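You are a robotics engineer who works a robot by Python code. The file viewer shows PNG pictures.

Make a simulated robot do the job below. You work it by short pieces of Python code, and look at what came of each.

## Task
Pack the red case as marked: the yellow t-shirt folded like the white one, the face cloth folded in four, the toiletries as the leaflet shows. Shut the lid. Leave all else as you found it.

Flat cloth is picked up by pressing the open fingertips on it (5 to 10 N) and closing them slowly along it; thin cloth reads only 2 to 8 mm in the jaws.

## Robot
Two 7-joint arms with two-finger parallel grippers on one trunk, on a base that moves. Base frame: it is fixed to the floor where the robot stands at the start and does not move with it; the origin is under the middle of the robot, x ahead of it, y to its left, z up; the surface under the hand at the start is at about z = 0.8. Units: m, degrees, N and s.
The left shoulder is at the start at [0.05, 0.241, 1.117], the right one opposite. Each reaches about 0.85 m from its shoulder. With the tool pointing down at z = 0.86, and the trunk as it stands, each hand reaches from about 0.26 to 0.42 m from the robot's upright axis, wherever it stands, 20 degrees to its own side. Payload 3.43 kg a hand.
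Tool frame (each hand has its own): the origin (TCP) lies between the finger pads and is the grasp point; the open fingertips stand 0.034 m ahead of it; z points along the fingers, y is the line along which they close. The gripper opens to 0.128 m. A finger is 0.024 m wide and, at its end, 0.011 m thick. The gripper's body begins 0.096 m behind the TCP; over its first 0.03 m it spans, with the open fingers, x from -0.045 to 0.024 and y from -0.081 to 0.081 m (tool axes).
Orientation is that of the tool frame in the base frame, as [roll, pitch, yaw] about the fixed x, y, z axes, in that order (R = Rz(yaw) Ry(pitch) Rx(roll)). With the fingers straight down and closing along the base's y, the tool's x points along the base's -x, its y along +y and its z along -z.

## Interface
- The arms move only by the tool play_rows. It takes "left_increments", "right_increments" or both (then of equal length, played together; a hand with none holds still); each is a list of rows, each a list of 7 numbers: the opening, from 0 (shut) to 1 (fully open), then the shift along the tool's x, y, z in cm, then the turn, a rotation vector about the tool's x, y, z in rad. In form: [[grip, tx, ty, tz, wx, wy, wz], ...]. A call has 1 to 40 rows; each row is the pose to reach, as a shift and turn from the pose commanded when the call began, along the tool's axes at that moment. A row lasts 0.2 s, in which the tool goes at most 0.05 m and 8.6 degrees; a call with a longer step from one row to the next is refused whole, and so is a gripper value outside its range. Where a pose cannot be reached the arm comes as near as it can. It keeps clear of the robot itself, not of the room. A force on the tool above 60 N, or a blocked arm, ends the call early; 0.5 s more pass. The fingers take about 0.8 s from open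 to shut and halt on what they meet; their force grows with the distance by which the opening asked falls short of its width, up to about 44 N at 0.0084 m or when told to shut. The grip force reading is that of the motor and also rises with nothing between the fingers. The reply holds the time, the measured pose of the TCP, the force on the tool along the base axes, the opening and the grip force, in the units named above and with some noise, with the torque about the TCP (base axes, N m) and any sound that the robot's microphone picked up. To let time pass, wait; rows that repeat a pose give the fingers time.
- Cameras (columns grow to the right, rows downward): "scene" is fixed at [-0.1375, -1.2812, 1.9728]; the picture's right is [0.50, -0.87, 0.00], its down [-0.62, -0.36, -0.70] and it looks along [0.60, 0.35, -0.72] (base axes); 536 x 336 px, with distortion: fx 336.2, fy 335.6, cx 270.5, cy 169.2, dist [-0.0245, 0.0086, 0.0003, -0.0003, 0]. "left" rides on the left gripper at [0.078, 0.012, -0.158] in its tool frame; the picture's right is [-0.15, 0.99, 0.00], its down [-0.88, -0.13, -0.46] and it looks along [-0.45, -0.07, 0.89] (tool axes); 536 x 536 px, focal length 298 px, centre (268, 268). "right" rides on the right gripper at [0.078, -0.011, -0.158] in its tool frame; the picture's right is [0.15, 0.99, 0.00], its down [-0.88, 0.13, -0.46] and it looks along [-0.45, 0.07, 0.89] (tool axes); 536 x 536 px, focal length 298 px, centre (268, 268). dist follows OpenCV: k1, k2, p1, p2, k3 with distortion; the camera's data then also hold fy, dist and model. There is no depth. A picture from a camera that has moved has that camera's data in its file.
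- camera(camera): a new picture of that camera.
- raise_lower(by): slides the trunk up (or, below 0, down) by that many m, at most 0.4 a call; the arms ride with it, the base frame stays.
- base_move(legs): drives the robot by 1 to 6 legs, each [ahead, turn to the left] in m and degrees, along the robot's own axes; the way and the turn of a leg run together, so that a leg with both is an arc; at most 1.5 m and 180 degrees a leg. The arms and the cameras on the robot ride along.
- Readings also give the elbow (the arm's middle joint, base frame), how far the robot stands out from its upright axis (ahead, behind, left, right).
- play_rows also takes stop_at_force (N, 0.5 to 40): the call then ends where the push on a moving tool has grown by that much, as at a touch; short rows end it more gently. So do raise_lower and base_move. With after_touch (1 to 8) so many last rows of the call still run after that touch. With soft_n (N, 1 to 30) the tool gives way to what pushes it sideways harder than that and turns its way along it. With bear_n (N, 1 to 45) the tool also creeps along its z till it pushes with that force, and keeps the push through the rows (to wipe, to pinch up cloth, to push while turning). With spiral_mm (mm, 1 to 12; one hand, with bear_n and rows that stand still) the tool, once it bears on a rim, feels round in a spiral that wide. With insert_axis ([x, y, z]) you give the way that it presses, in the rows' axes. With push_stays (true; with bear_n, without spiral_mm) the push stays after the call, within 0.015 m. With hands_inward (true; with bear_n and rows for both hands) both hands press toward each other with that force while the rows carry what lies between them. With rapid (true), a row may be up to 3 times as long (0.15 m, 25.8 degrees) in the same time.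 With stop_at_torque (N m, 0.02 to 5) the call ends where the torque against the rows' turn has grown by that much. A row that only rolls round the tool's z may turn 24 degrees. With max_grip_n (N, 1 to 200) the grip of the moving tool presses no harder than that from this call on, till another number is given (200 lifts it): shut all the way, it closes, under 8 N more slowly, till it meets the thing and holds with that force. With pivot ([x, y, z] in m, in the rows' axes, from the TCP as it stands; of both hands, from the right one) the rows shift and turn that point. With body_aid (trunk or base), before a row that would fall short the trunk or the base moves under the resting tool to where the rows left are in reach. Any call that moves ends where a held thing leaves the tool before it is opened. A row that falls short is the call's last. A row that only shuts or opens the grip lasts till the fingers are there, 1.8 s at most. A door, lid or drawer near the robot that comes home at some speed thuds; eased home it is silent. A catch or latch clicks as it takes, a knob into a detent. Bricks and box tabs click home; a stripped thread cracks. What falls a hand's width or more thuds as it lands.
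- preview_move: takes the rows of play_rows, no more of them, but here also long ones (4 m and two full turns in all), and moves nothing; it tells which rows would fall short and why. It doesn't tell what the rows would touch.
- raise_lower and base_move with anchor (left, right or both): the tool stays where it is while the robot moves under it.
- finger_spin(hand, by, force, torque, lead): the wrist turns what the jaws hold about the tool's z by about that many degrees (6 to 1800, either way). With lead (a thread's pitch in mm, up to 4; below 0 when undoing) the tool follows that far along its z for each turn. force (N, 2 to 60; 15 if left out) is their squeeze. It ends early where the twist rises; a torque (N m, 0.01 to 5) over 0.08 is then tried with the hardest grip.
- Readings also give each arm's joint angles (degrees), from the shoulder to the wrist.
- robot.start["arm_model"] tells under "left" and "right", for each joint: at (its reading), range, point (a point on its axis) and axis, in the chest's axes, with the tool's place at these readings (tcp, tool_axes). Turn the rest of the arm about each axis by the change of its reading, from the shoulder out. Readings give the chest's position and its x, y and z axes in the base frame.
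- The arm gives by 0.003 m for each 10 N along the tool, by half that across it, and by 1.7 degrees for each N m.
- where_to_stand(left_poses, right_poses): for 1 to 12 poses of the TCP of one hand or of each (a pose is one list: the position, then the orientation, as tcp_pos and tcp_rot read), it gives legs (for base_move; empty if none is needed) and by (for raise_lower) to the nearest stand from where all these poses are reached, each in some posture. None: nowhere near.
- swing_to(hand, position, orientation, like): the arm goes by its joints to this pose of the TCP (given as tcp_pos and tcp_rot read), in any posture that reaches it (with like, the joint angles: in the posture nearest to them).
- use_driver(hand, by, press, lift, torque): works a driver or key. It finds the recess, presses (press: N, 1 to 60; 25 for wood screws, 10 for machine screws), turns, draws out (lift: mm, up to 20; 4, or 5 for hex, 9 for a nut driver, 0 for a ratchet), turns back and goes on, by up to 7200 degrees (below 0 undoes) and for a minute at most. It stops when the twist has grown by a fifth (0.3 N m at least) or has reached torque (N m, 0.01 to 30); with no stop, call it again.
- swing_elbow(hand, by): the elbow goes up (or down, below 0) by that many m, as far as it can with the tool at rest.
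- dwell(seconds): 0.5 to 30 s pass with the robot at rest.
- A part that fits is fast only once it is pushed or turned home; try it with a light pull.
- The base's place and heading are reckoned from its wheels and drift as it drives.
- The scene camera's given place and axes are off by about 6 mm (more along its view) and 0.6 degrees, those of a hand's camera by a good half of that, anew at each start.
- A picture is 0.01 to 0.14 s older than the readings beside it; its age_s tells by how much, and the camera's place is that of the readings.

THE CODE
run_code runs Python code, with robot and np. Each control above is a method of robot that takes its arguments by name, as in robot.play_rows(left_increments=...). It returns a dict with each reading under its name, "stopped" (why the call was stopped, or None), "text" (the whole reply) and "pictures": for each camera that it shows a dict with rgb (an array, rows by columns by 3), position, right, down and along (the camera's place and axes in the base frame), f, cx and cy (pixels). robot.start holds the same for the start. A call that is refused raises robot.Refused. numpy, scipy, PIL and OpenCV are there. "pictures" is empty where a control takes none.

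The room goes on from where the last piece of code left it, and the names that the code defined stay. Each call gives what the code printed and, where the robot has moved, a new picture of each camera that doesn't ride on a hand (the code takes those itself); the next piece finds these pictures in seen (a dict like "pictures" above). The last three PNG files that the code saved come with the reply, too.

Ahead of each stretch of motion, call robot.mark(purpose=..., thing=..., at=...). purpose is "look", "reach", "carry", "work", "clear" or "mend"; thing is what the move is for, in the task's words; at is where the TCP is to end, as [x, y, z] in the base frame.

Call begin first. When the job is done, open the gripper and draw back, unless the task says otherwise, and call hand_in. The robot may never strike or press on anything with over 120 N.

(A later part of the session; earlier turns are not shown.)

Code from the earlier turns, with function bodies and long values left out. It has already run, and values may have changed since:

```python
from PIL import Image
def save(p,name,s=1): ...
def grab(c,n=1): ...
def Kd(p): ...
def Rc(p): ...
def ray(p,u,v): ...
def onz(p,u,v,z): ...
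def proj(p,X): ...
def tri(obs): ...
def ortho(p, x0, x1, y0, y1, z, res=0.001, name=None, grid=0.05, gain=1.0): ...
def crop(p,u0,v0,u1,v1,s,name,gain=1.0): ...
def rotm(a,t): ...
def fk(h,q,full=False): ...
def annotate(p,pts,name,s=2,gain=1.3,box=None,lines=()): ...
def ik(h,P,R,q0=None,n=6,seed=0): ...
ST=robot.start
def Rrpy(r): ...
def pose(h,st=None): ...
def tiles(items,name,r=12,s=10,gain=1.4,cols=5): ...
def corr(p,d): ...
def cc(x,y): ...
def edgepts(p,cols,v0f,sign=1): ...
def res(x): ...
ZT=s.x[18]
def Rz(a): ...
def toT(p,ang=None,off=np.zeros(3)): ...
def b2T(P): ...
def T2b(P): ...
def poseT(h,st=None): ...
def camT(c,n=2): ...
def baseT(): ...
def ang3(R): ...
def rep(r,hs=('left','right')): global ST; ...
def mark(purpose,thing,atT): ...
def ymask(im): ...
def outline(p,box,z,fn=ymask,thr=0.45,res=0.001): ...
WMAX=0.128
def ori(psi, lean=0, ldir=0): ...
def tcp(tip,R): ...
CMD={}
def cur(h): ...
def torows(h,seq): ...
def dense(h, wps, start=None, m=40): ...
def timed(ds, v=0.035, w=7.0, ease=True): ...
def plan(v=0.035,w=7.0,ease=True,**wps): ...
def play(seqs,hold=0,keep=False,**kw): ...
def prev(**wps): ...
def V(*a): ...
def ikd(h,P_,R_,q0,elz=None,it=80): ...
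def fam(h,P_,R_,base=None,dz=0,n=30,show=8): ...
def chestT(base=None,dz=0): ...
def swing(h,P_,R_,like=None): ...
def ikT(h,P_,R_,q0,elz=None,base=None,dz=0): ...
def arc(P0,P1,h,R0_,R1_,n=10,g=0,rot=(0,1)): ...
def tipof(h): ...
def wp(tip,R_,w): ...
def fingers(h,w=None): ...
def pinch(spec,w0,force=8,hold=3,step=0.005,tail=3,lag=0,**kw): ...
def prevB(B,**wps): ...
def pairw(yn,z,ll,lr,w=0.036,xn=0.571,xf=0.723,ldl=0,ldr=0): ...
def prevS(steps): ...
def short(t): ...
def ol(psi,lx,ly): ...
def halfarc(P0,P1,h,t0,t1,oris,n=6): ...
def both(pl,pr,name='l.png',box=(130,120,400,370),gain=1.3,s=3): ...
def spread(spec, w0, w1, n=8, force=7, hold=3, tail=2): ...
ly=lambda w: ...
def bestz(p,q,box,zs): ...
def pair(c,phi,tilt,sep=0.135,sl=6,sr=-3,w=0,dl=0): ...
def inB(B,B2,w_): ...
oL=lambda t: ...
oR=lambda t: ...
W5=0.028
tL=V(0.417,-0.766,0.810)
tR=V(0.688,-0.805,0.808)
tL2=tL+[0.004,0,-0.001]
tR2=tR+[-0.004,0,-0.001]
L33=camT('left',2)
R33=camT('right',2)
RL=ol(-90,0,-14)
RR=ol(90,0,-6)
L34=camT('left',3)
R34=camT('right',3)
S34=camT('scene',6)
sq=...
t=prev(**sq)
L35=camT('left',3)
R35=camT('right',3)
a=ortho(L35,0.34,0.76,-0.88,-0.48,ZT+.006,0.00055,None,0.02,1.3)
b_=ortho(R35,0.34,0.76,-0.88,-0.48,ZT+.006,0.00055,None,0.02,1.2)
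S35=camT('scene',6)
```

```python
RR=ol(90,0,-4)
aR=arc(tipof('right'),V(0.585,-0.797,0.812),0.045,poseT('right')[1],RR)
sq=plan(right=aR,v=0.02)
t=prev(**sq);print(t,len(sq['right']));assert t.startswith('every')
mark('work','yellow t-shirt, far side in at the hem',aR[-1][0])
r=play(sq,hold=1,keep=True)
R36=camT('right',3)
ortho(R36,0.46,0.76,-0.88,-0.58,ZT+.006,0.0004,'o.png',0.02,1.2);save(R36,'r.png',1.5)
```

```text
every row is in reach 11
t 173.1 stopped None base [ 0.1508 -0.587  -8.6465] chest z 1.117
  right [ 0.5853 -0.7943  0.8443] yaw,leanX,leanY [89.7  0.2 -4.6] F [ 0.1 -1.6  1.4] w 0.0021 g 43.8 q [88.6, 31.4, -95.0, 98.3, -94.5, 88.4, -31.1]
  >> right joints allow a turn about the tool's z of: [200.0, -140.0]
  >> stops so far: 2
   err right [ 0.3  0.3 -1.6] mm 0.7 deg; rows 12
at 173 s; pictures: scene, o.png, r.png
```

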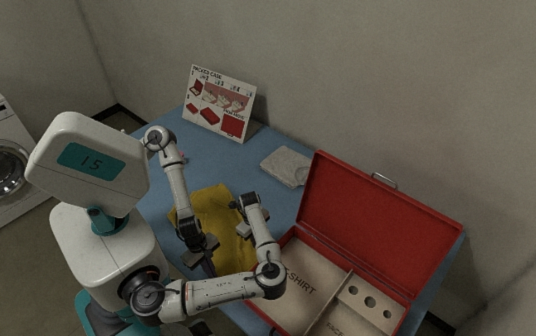

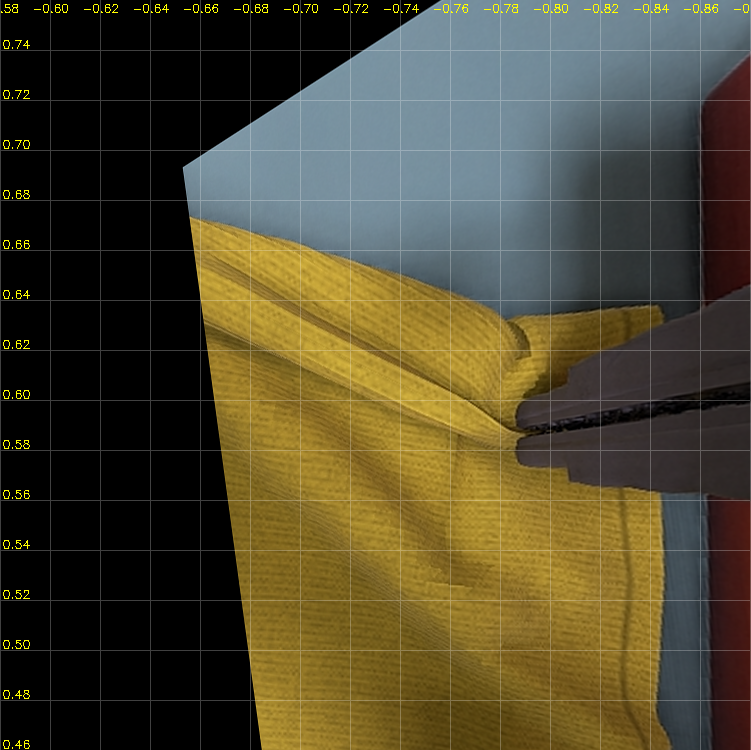

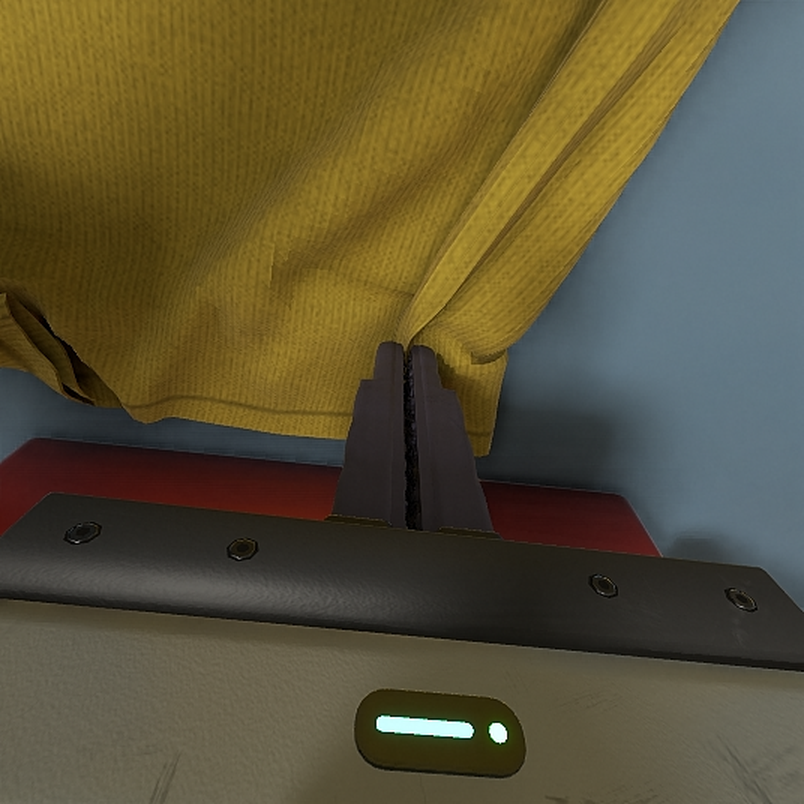

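```python
g=0.02/WMAX
stR=cur('right')+(g,)
dR=dense('right',[wp([0.584,-0.797,0.835],ol(90,0,-4),0.02),wp([0.63,-0.795,0.885],ol(70,-2,-4),0.03),wp([0.68,-0.79,0.90],ol(40,-3,-4),0.036)],stR)
sR=[stR]+timed({'right':dR},v=0.035,w=8)['right']
aL=arc(tipof('left'),V(0.528,-0.770,0.814),0.055,poseT('left')[1],ol(-90,0,-12))
sL=[cur('left')+(0,)]*4+plan(left=aL,v=0.02)['left']
t=prev(left=sL,right=sR);print(t,len(sL),len(sR));assert t.startswith('every')
mark('work','yellow t-shirt, near side in at the hem',aL[-1][0])
r=play({'left':sL,'right':sR},hold=1,keep=True)
L37=camT('left',3);R37=camT('right',3);both(L37,R37,box=(0,0,536,400),s=1.5)
a=ortho(L37,0.38,0.76,-0.88,-0.48,ZT+.006,0.00055,None,0.02,1.3);b_=ortho(R37,0.38,0.76,-0.88,-0.48,ZT+.006,0.00055,None,0.02,1.2)
Image.fromarray(np.hstack([a[:690],b_[:690]])).save('o.png')
```

```text
every row is in reach 16 10
t 178.3 stopped None base [ 0.1508 -0.587  -8.6465] chest z 1.1173
  left [ 0.5263 -0.7618  0.8463] yaw,leanX,leanY [-90.2  -0.2 -12.2] F [-0.3 -0.4  0.6] w 0.0021 g 44.1 q [106.1, -2.7, -114.7, 89.5, -72.8, 53.5, 3.6]
  right [ 0.6819 -0.7877  0.9321] yaw,leanX,leanY [39.8 -2.8 -4.3] F [-1.1 -3.3  0.5] w 0.0339 g 0.0 q [95.8, 15.9, -90.6, 64.1, -86.9, 98.2, -0.4]
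  >> left joints allow a turn about the tool's z of: [170.0, -170.0]
  >> right joints allow a turn about the tool's z of: [170.0, -170.0]
  >> stops so far: 2
   err left [-1.7  1.2 -1. ] mm 0.3 deg; rows 17
   err right [ 0.1 -0.  -1.8] mm 0.4 deg; rows 17
at 178 s; pictures: scene, l.png, o.png
```

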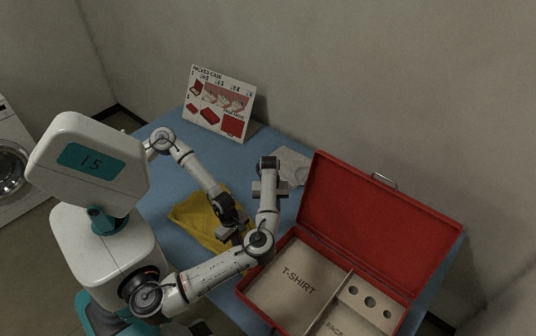

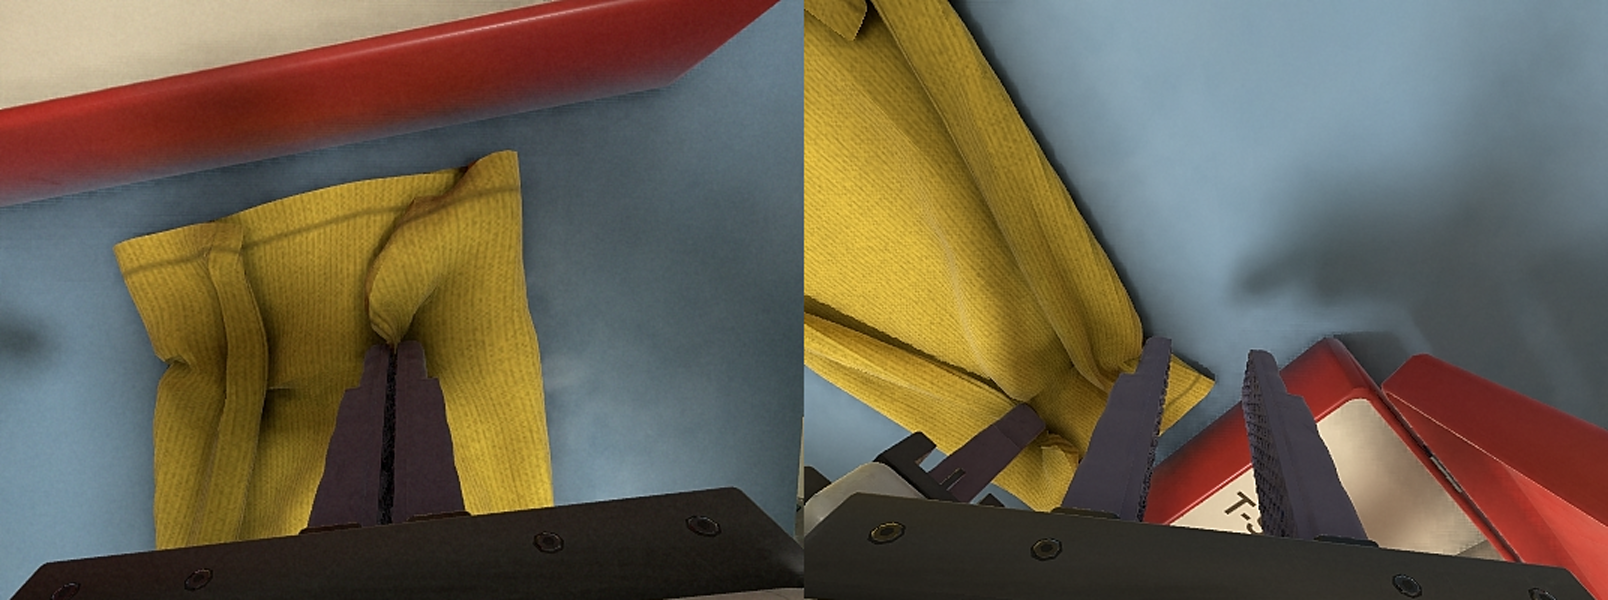

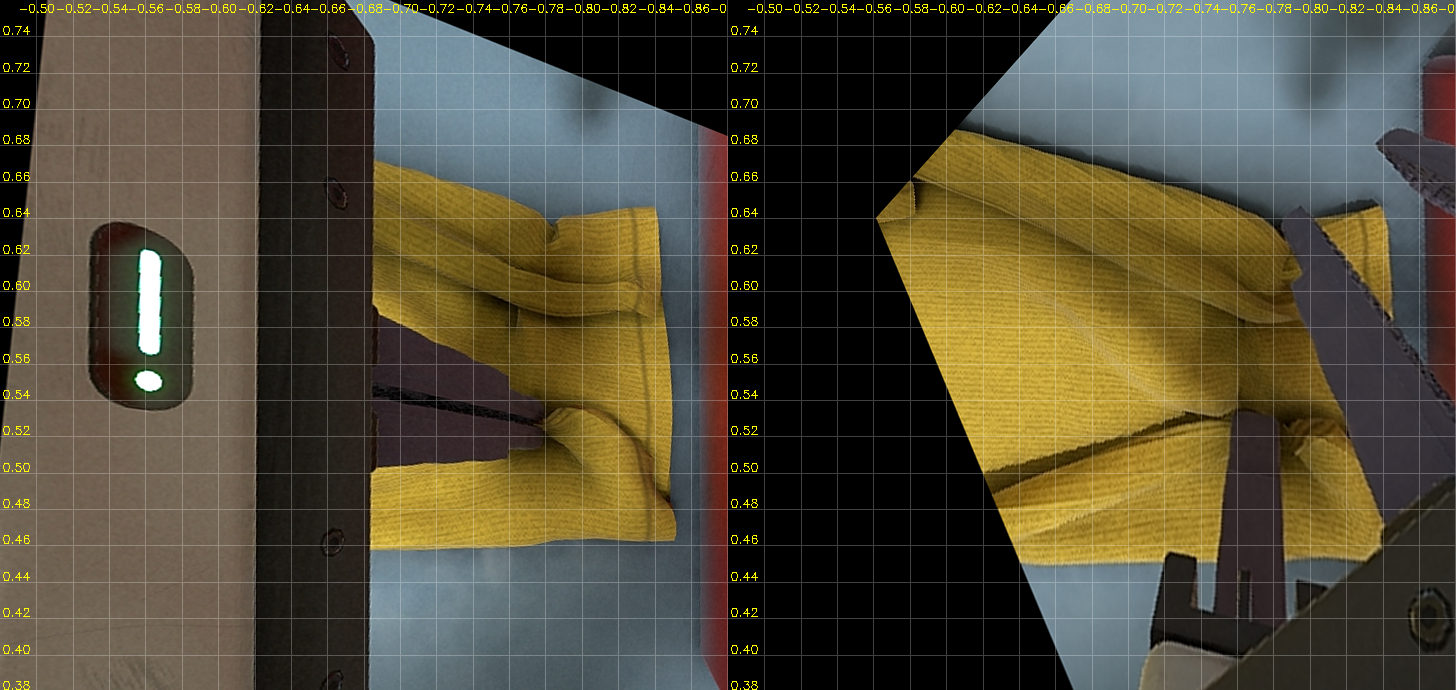

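```python
stL=cur('left')+(g,)
dL=dense('left',[wp([0.530,-0.770,0.84],ol(-90,0,-12),0.02),wp([0.55,-0.70,0.89],ol(-90,0,-8),0.03),wp([0.59,-0.47,0.91],ol(-90,0,0),0.034)],stL)
sL=[stL]+timed({'left':dL},v=0.04,w=8)['left']
t=prev(left=sL);print(t,len(sL));assert t.startswith('every')
mark('reach','yellow t-shirt, sleeves',[0.59,-0.47,0.945])
r=play({'left':sL},keep=True)
L38=camT('left',3);R38=camT('right',3);save(L38,'l.png',1.7)
ortho(L38,0.38,0.78,-0.70,-0.30,ZT+.006,0.0004,'o.png',0.02,1.2)
S38=camT('scene',6);ortho(S38,0.34,0.80,-0.88,-0.30,ZT+.004,0.0005,'os.png',0.02,1.5);
```

```text
every row is in reach 12
t 181.7 stopped None base [ 0.1508 -0.587  -8.6465] chest z 1.1176
  left [ 0.5904 -0.4695  0.9424] yaw,leanX,leanY [-90.2  -0.4  -0.2] F [-0.2 -1.3 -1.8] w 0.0329 g 0.0 q [122.0, 41.6, -118.1, 110.8, -69.2, 77.1, -20.7]
  >> left joints allow a turn about the tool's z of: [150.0, -200.0]
  >> stops so far: 2
   err left [ 0.4  0.5 -1.6] mm 0.5 deg; rows 12
at 182 s; pictures: scene, l.png, o.png, os.png
```

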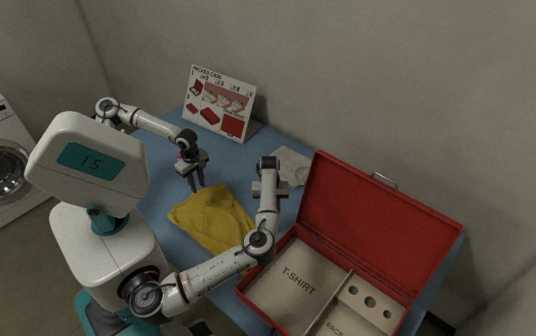

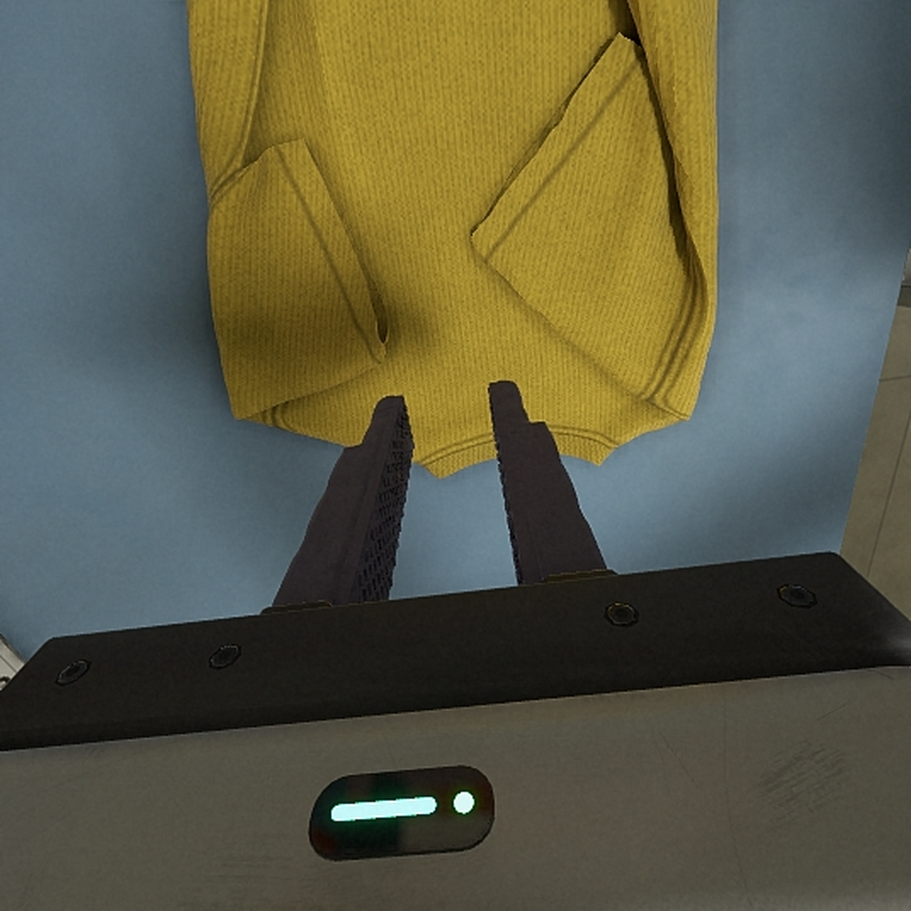

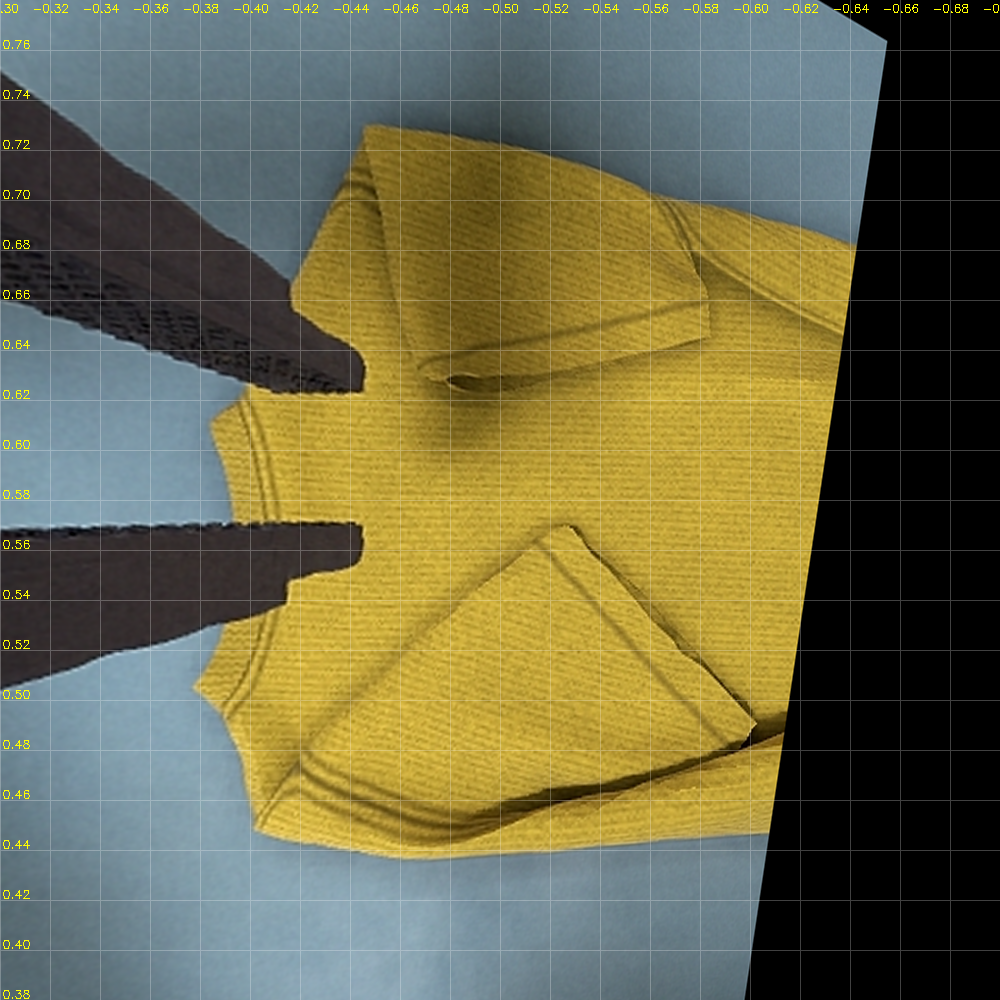

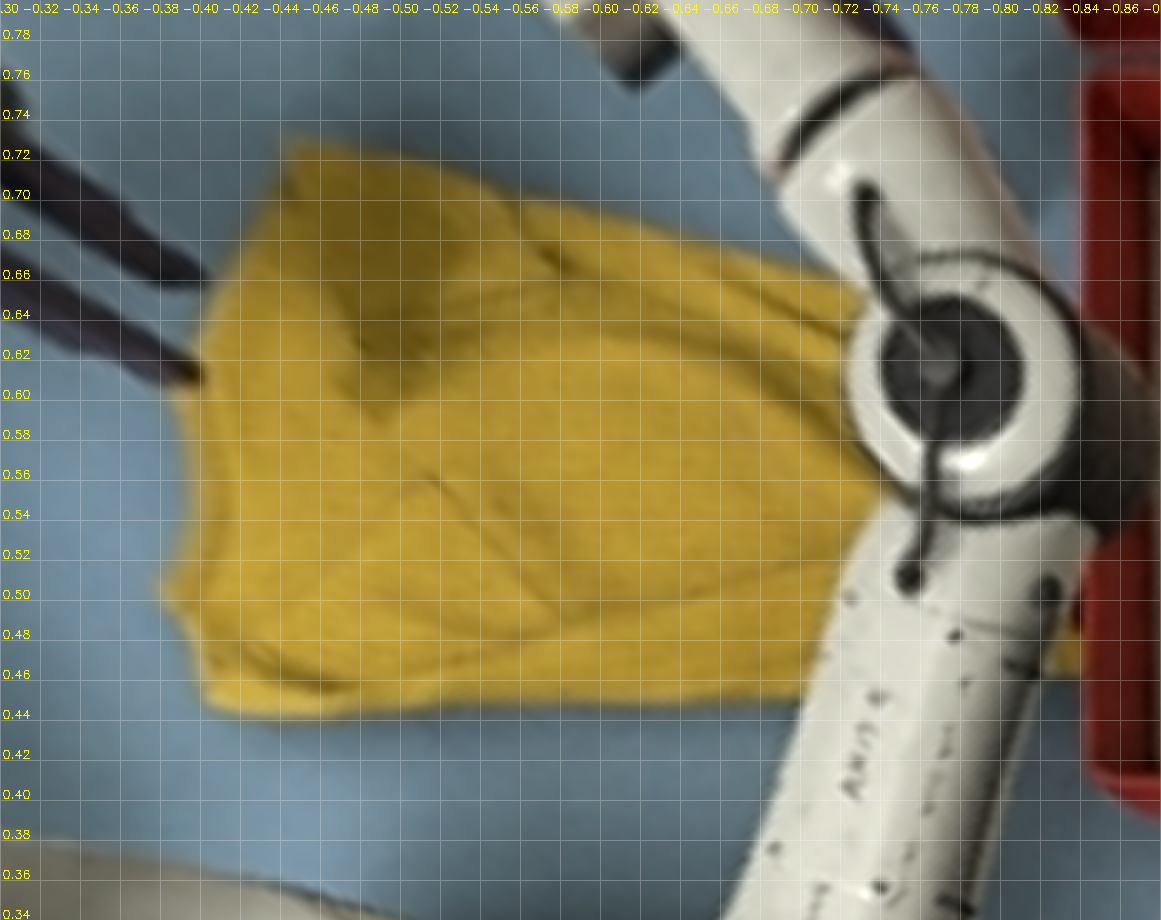

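```python
W6=0.03;RL=ol(-92,0,0)
tL=V(0.541,-0.526,0.808)
sq=plan(left=[wp(tL+[0.004,0.006,0.035],RL,W6),wp(tL,RL,W6)],v=0.03)
t=prev(**sq);print(t);assert t.startswith('every')
mark('work','yellow t-shirt, near sleeve in',[0.62,-0.508,0.85])
r=play(sq,keep=True)
r=pinch({'left':(tcp(tL,RL),RL,(-1,0,0))},W6,force=7,tail=3,step=0.0045,hold=3)
P_,R_=poseT('left');CMD['left']=(P_+R_[:,2]*0.003,R_);t0=tipof('left')
assert ST['left_width']>0.0008
R2=ol(-84,0,0)
sq=plan(left=[wp(t0+[0.004,0.002,0.05],RL,0),wp([0.555,-0.517,0.90],ol(-88,0,0),0),wp([0.598,-0.511,0.865],R2,0),wp([0.616,-0.509,0.814],R2,0)],v=0.022)
r=play(sq,hold=1,keep=True)
L39=camT('left',3);ortho(L39,0.38,0.78,-0.70,-0.30,ZT+.006,0.0005,'o.png',0.02,1.2)
S39=camT('scene',6);ortho(S39,0.34,0.80,-0.88,-0.30,ZT+.004,0.0005,'os.png',0.02,1.5);
```

```text
every row is in reach
t 183.5 stopped None base [ 0.1508 -0.587  -8.6465] chest z 1.1175
  left [ 0.5404 -0.5253  0.8406] yaw,leanX,leanY [-92.3  -0.4   0.1] F [-0.1 -0.8 -0.3] w 0.0301 g 0.0 q [112.3, 29.8, -123.4, 117.0, -80.9, 62.6, -4.5]
  >> left joints allow a turn about the tool's z of: [160.0, -180.0]
  >> stops so far: 2
   err left [-0.6  0.7 -1.4] mm 0.5 deg; rows 7
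t 185.6 stopped None base [ 0.1508 -0.587  -8.6465] chest z 1.1175
  left [ 0.5284 -0.5258  0.8382] yaw,leanX,leanY [-92.2   0.2  -0.2] F [1.4 0.7 6.6] w 0.0021 g 43.9 q [112.4, 29.9, -123.5, 119.8, -82.9, 61.8, -1.0]
  >> left joints allow a turn about the tool's z of: [170.0, -180.0]
  >> stops so far: 2
   err left [ 0.9  0.2 -3.8] mm 0.4 deg; rows 10
t 188.5 stopped None base [ 0.1508 -0.587  -8.6465] chest z 1.1179
  left [ 0.6146 -0.5084  0.8472] yaw,leanX,leanY [-83.9  -0.3   0.4] F [ 1.2 -1.3 -0.4] w 0.0021 g 44.1 q [110.3, 31.1, -122.7, 102.7, -76.4, 66.1, -11.6]
  >> left joints allow a turn about the tool's z of: [160.0, -190.0]
  >> stops so far: 2
   err left [-1.4  0.6 -0.8] mm 0.5 deg; rows 13
at 189 s; pictures: scene, o.png, os.png
```

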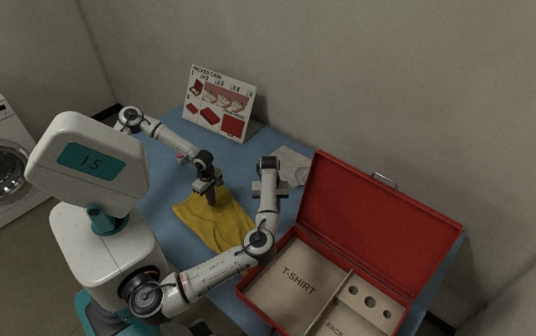

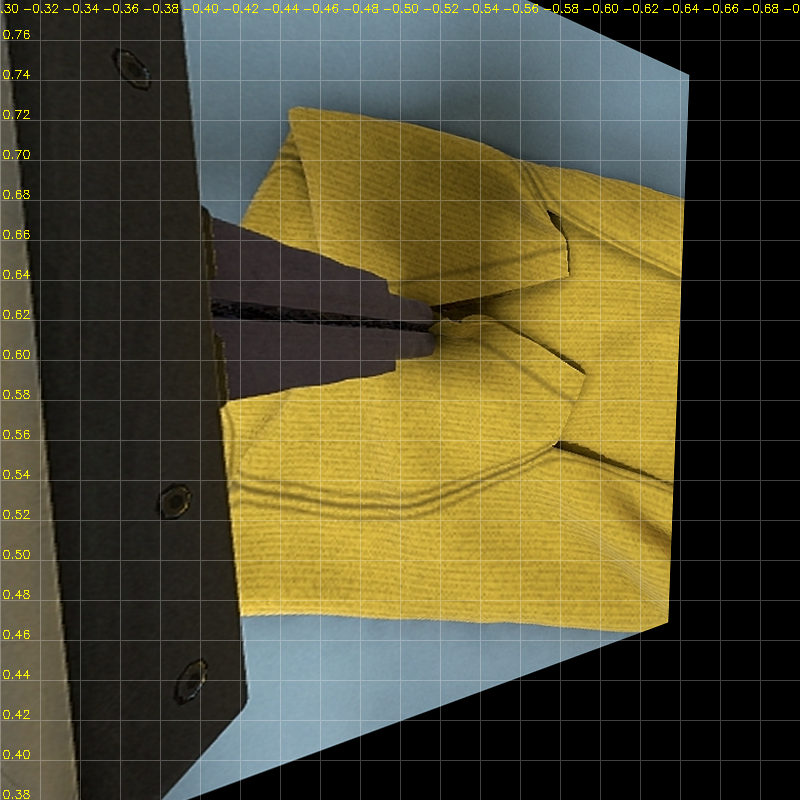

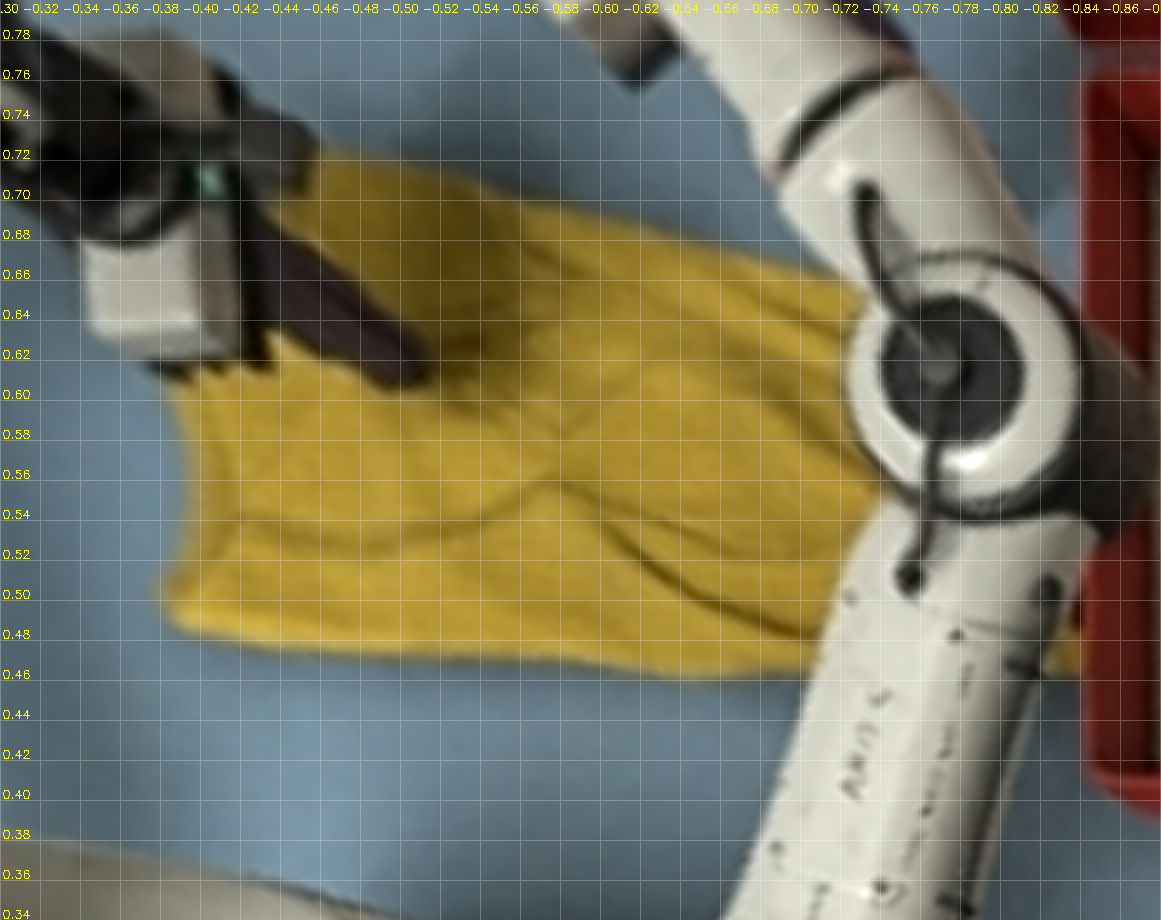

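```python
pl=camT('left',3); pr=camT('right',3); ps=camT('scene',3)
both(pl,pr,'a.png')
ortho(pl,0.35,0.85,-0.95,-0.25,ZT+0.005,0.0008,'b.png')
save(ps,'c.png',2)
print(tipof('left'),tipof('right'),baseT())
import inspect
```

```text
[ 0.61439266 -0.50820785  0.81320129] [ 0.6802383  -0.79005729  0.89853085] [ 0.1508 -0.587  -8.6465]
at 189 s; pictures: a.png, b.png, c.png
```

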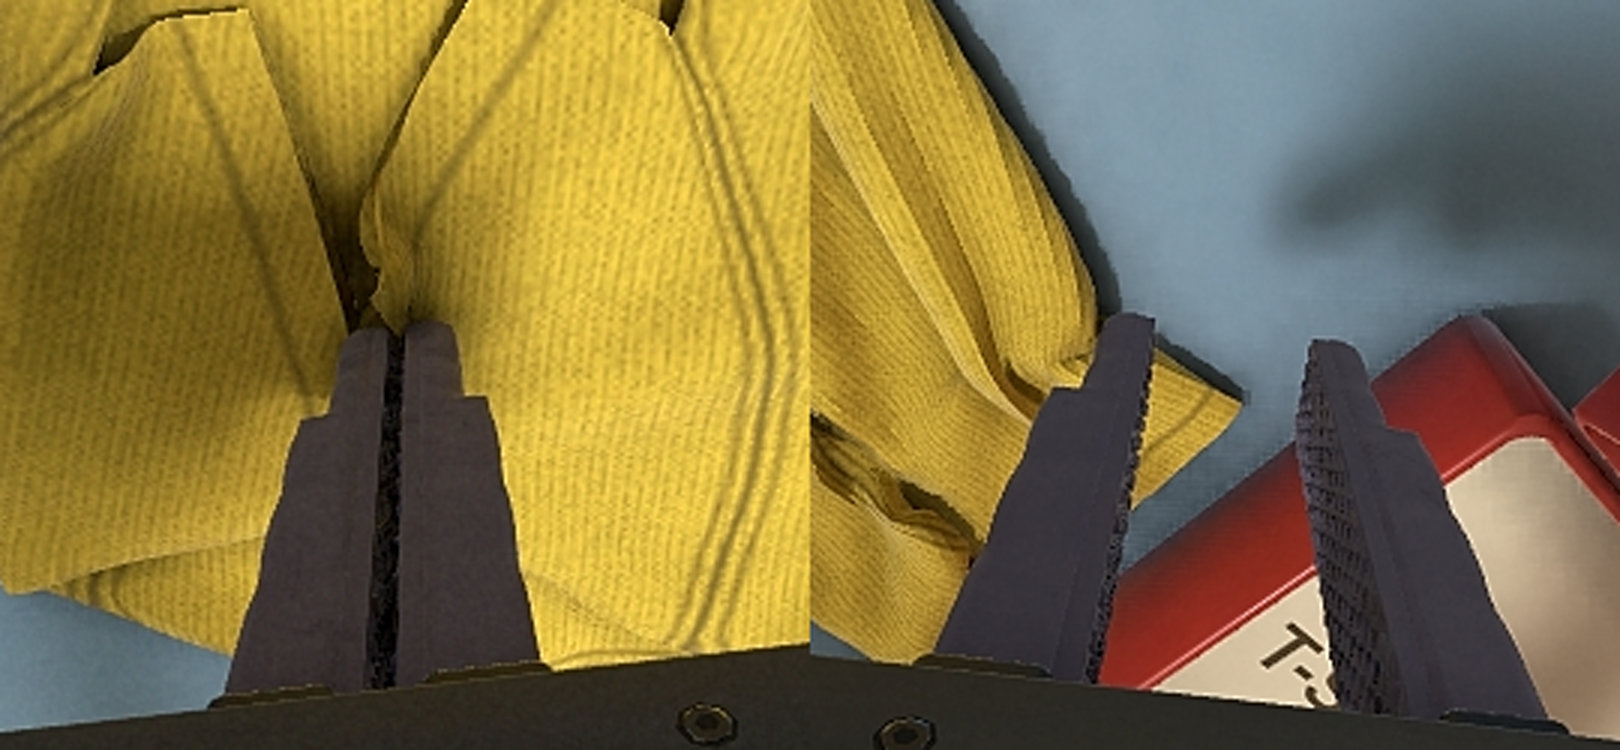

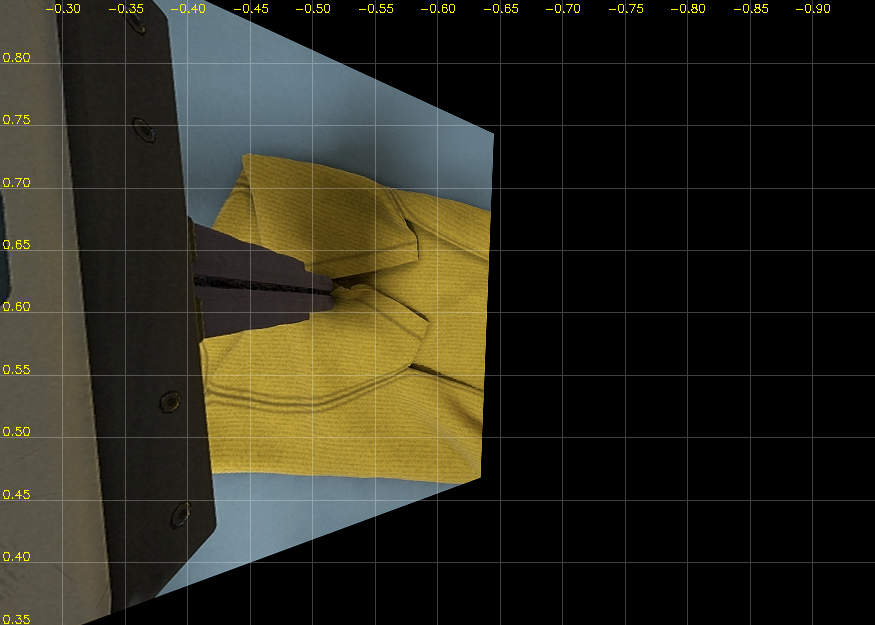

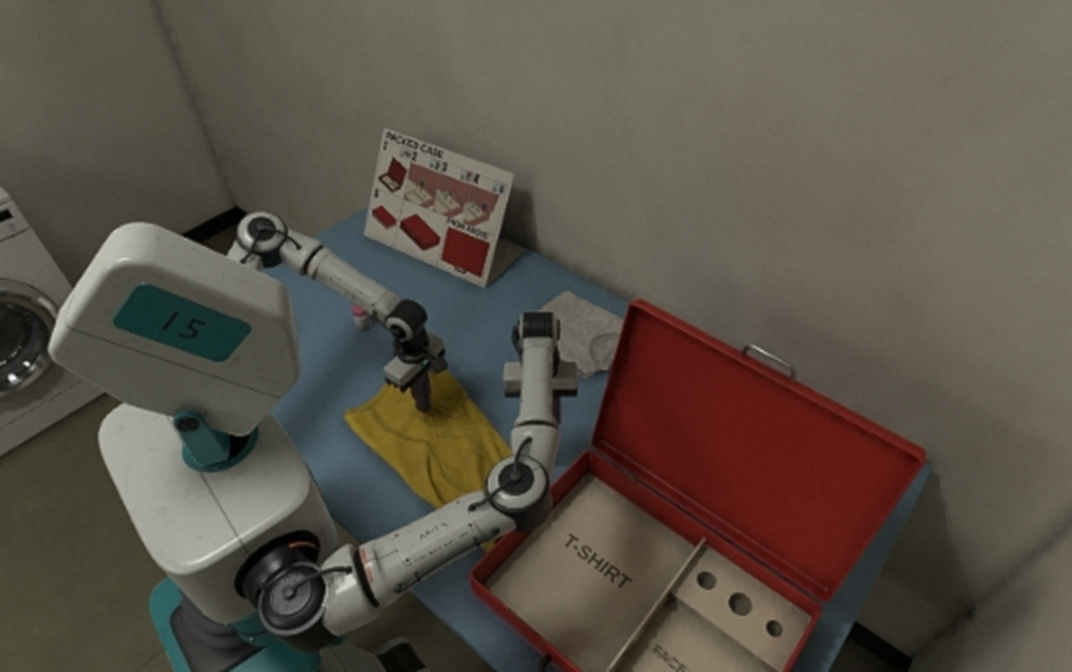

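```python
mark('reach','yellow t-shirt (far sleeve)',V(0.635,-0.475,0.89))
R0=ol(-84,0,0);R1=ol(-120,0,0)
s=plan(left=[wp(V(0.616,-0.509,0.814),R0,0.018),wp(V(0.616,-0.507,0.835),R0,0.024),wp(V(0.635,-0.472,0.865),R1,0.03)],v=0.025,w=7)
print(len(s['left']),prev(**s)[:200])
s['left']=[wp(V(0.616,-0.509,0.814),R0,0.014)]+s['left']
r=play(s,keep=True)
pl=camT('left',3)
ortho(pl,0.40,0.80,-0.70,-0.30,ZT+0.006,0.0005,'b.png'); save(pl,'a.png',2)
```

```text
8 every row is in reach
t 191.1 stopped None base [ 0.1508 -0.587  -8.6465] chest z 1.1169
  left [ 0.6344 -0.471   0.8981] yaw,leanX,leanY [-119.9   -0.7    0.3] F [ 0.1 -0.8 -2. ] w 0.028 g 0.0 q [113.6, 38.2, -118.2, 101.0, -73.3, 74.8, -55.4]
  >> left joints allow a turn about the tool's z of: [120.0, -240.0]
  >> stops so far: 2
   err left [-0.6  1.  -0.9] mm 0.7 deg; rows 9
at 191 s; pictures: scene, b.png, a.png
```

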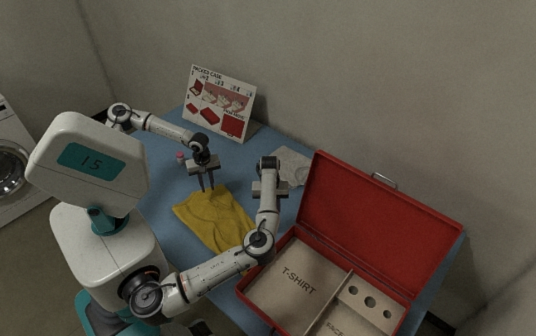

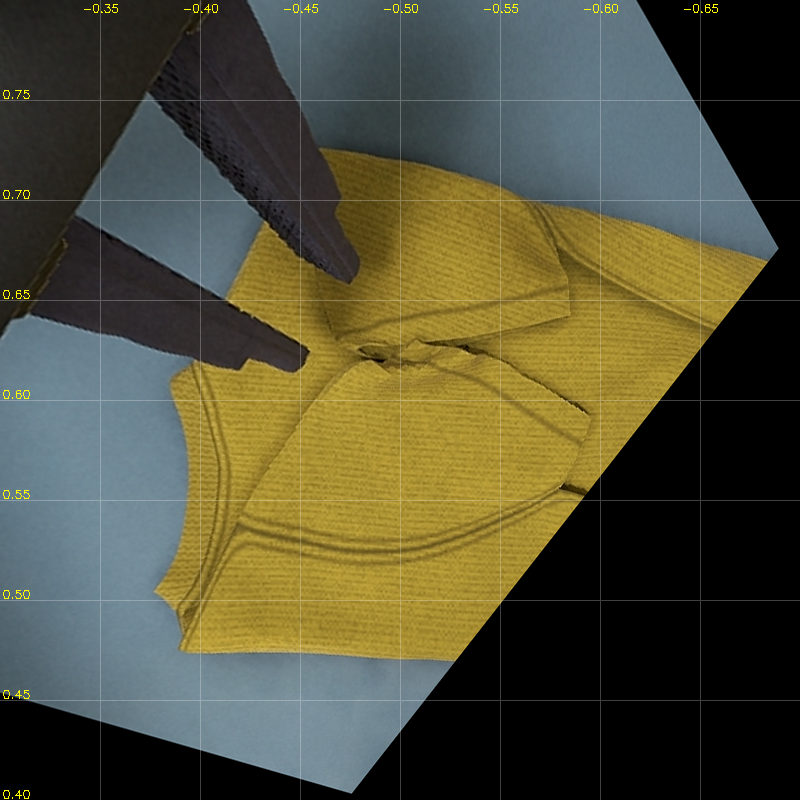

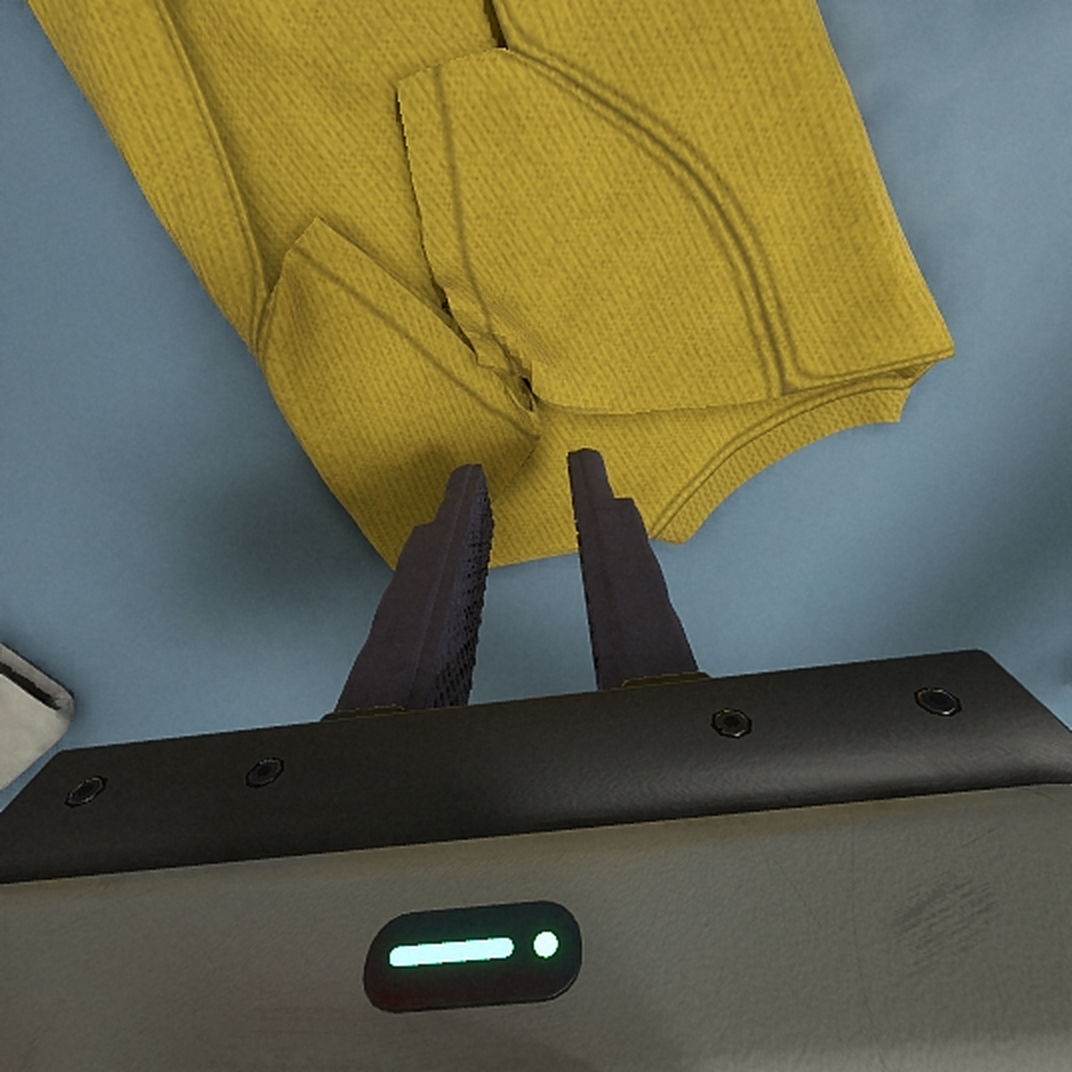

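```python
bis=V(0.83,-0.557,0);Rp=ol(-124,0,0);c=V(0.6575,-0.4885,0.8105)
mark('reach','yellow t-shirt (far sleeve)',tcp(c,Rp))
s=plan(left=[wp(c+V(0,0,0.02),Rp,0.03),wp(c,Rp,0.03)],v=0.025,w=7)
r=play(s,keep=True)
r=pinch({'left':(tcp(c,Rp),Rp,bis)},0.03,force=7)
P_,R_=poseT('left');CMD['left']=(P_+R_[:,2]*0.003,Rp)
print(tipof('left'))
pl=camT('left',3)
save(pl,'a.png',2)
```

```text
t 192.6 stopped None base [ 0.1508 -0.587  -8.6465] chest z 1.1169
  left [ 0.6563 -0.4881  0.8434] yaw,leanX,leanY [-123.9   -0.3    0.3] F [-0.3 -1.4 -1.5] w 0.028 g 0.0 q [105.8, 33.2, -119.0, 94.2, -77.3, 69.8, -60.0]
  >> left joints allow a turn about the tool's z of: [110.0, -240.0]
  >> stops so far: 2
   err left [-1.2  0.4 -1.1] mm 0.4 deg; rows 5
t 194.7 stopped None base [ 0.1508 -0.587  -8.6465] chest z 1.1169
  left [ 0.6666 -0.4956  0.8382] yaw,leanX,leanY [-123.6   -0.4    0.5] F [-2.3  0.4  8.5] w 0.0021 g 43.8 q [104.2, 31.0, -118.4, 90.3, -76.9, 70.1, -61.1]
  >> left joints allow a turn about the tool's z of: [110.0, -240.0]
  >> stops so far: 2
   err left [-2.1  0.4 -6.3] mm 0.7 deg; rows 10
[ 0.66639551 -0.49527523  0.80420207]
at 195 s; pictures: scene, a.png
```

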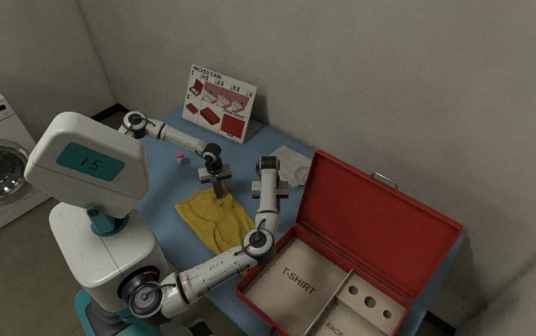

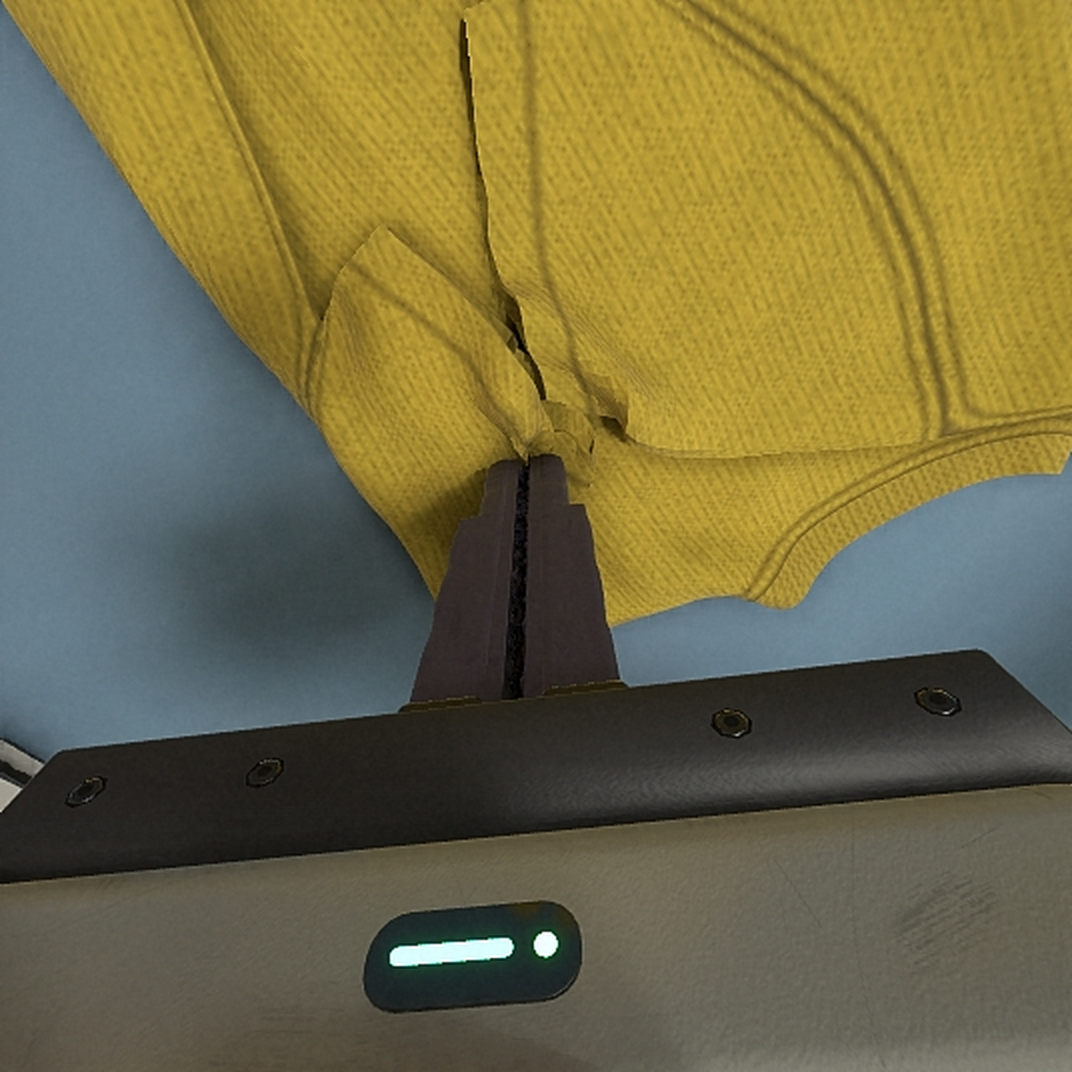

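```python
mark('work','yellow t-shirt (fold far side in)',V(0.56,-0.51,0.85))
Rm=ol(-114,0,0)
s=plan(left=[wp(V(0.666,-0.495,0.84),Rp,0),wp(V(0.655,-0.499,0.882),Rm,0)],v=0.018,w=7)
r=play(s,keep=True)
pl=camT('left',3);pr=camT('right',2);ps=camT('scene',3)
save(pl,'a.png',2);crop(ps,150,140,290,280,6,'b.png',1.6);save(pr,'c.png',1.5)
```

```text
t 196.5 stopped None base [ 0.1508 -0.587  -8.6465] chest z 1.1169
  left [ 0.656  -0.499   0.9155] yaw,leanX,leanY [-114.    -0.6    0.5] F [-0.6 -0.8 -1.1] w 0.0018 g 43.8 q [112.0, 32.4, -114.6, 92.9, -71.3, 78.1, -51.0]
  >> left joints allow a turn about the tool's z of: [120.0, -230.0]
  >> stops so far: 2
   err left [ 1.   0.  -0.5] mm 0.8 deg; rows 7
at 197 s; pictures: scene, a.png, b.png, c.png
```

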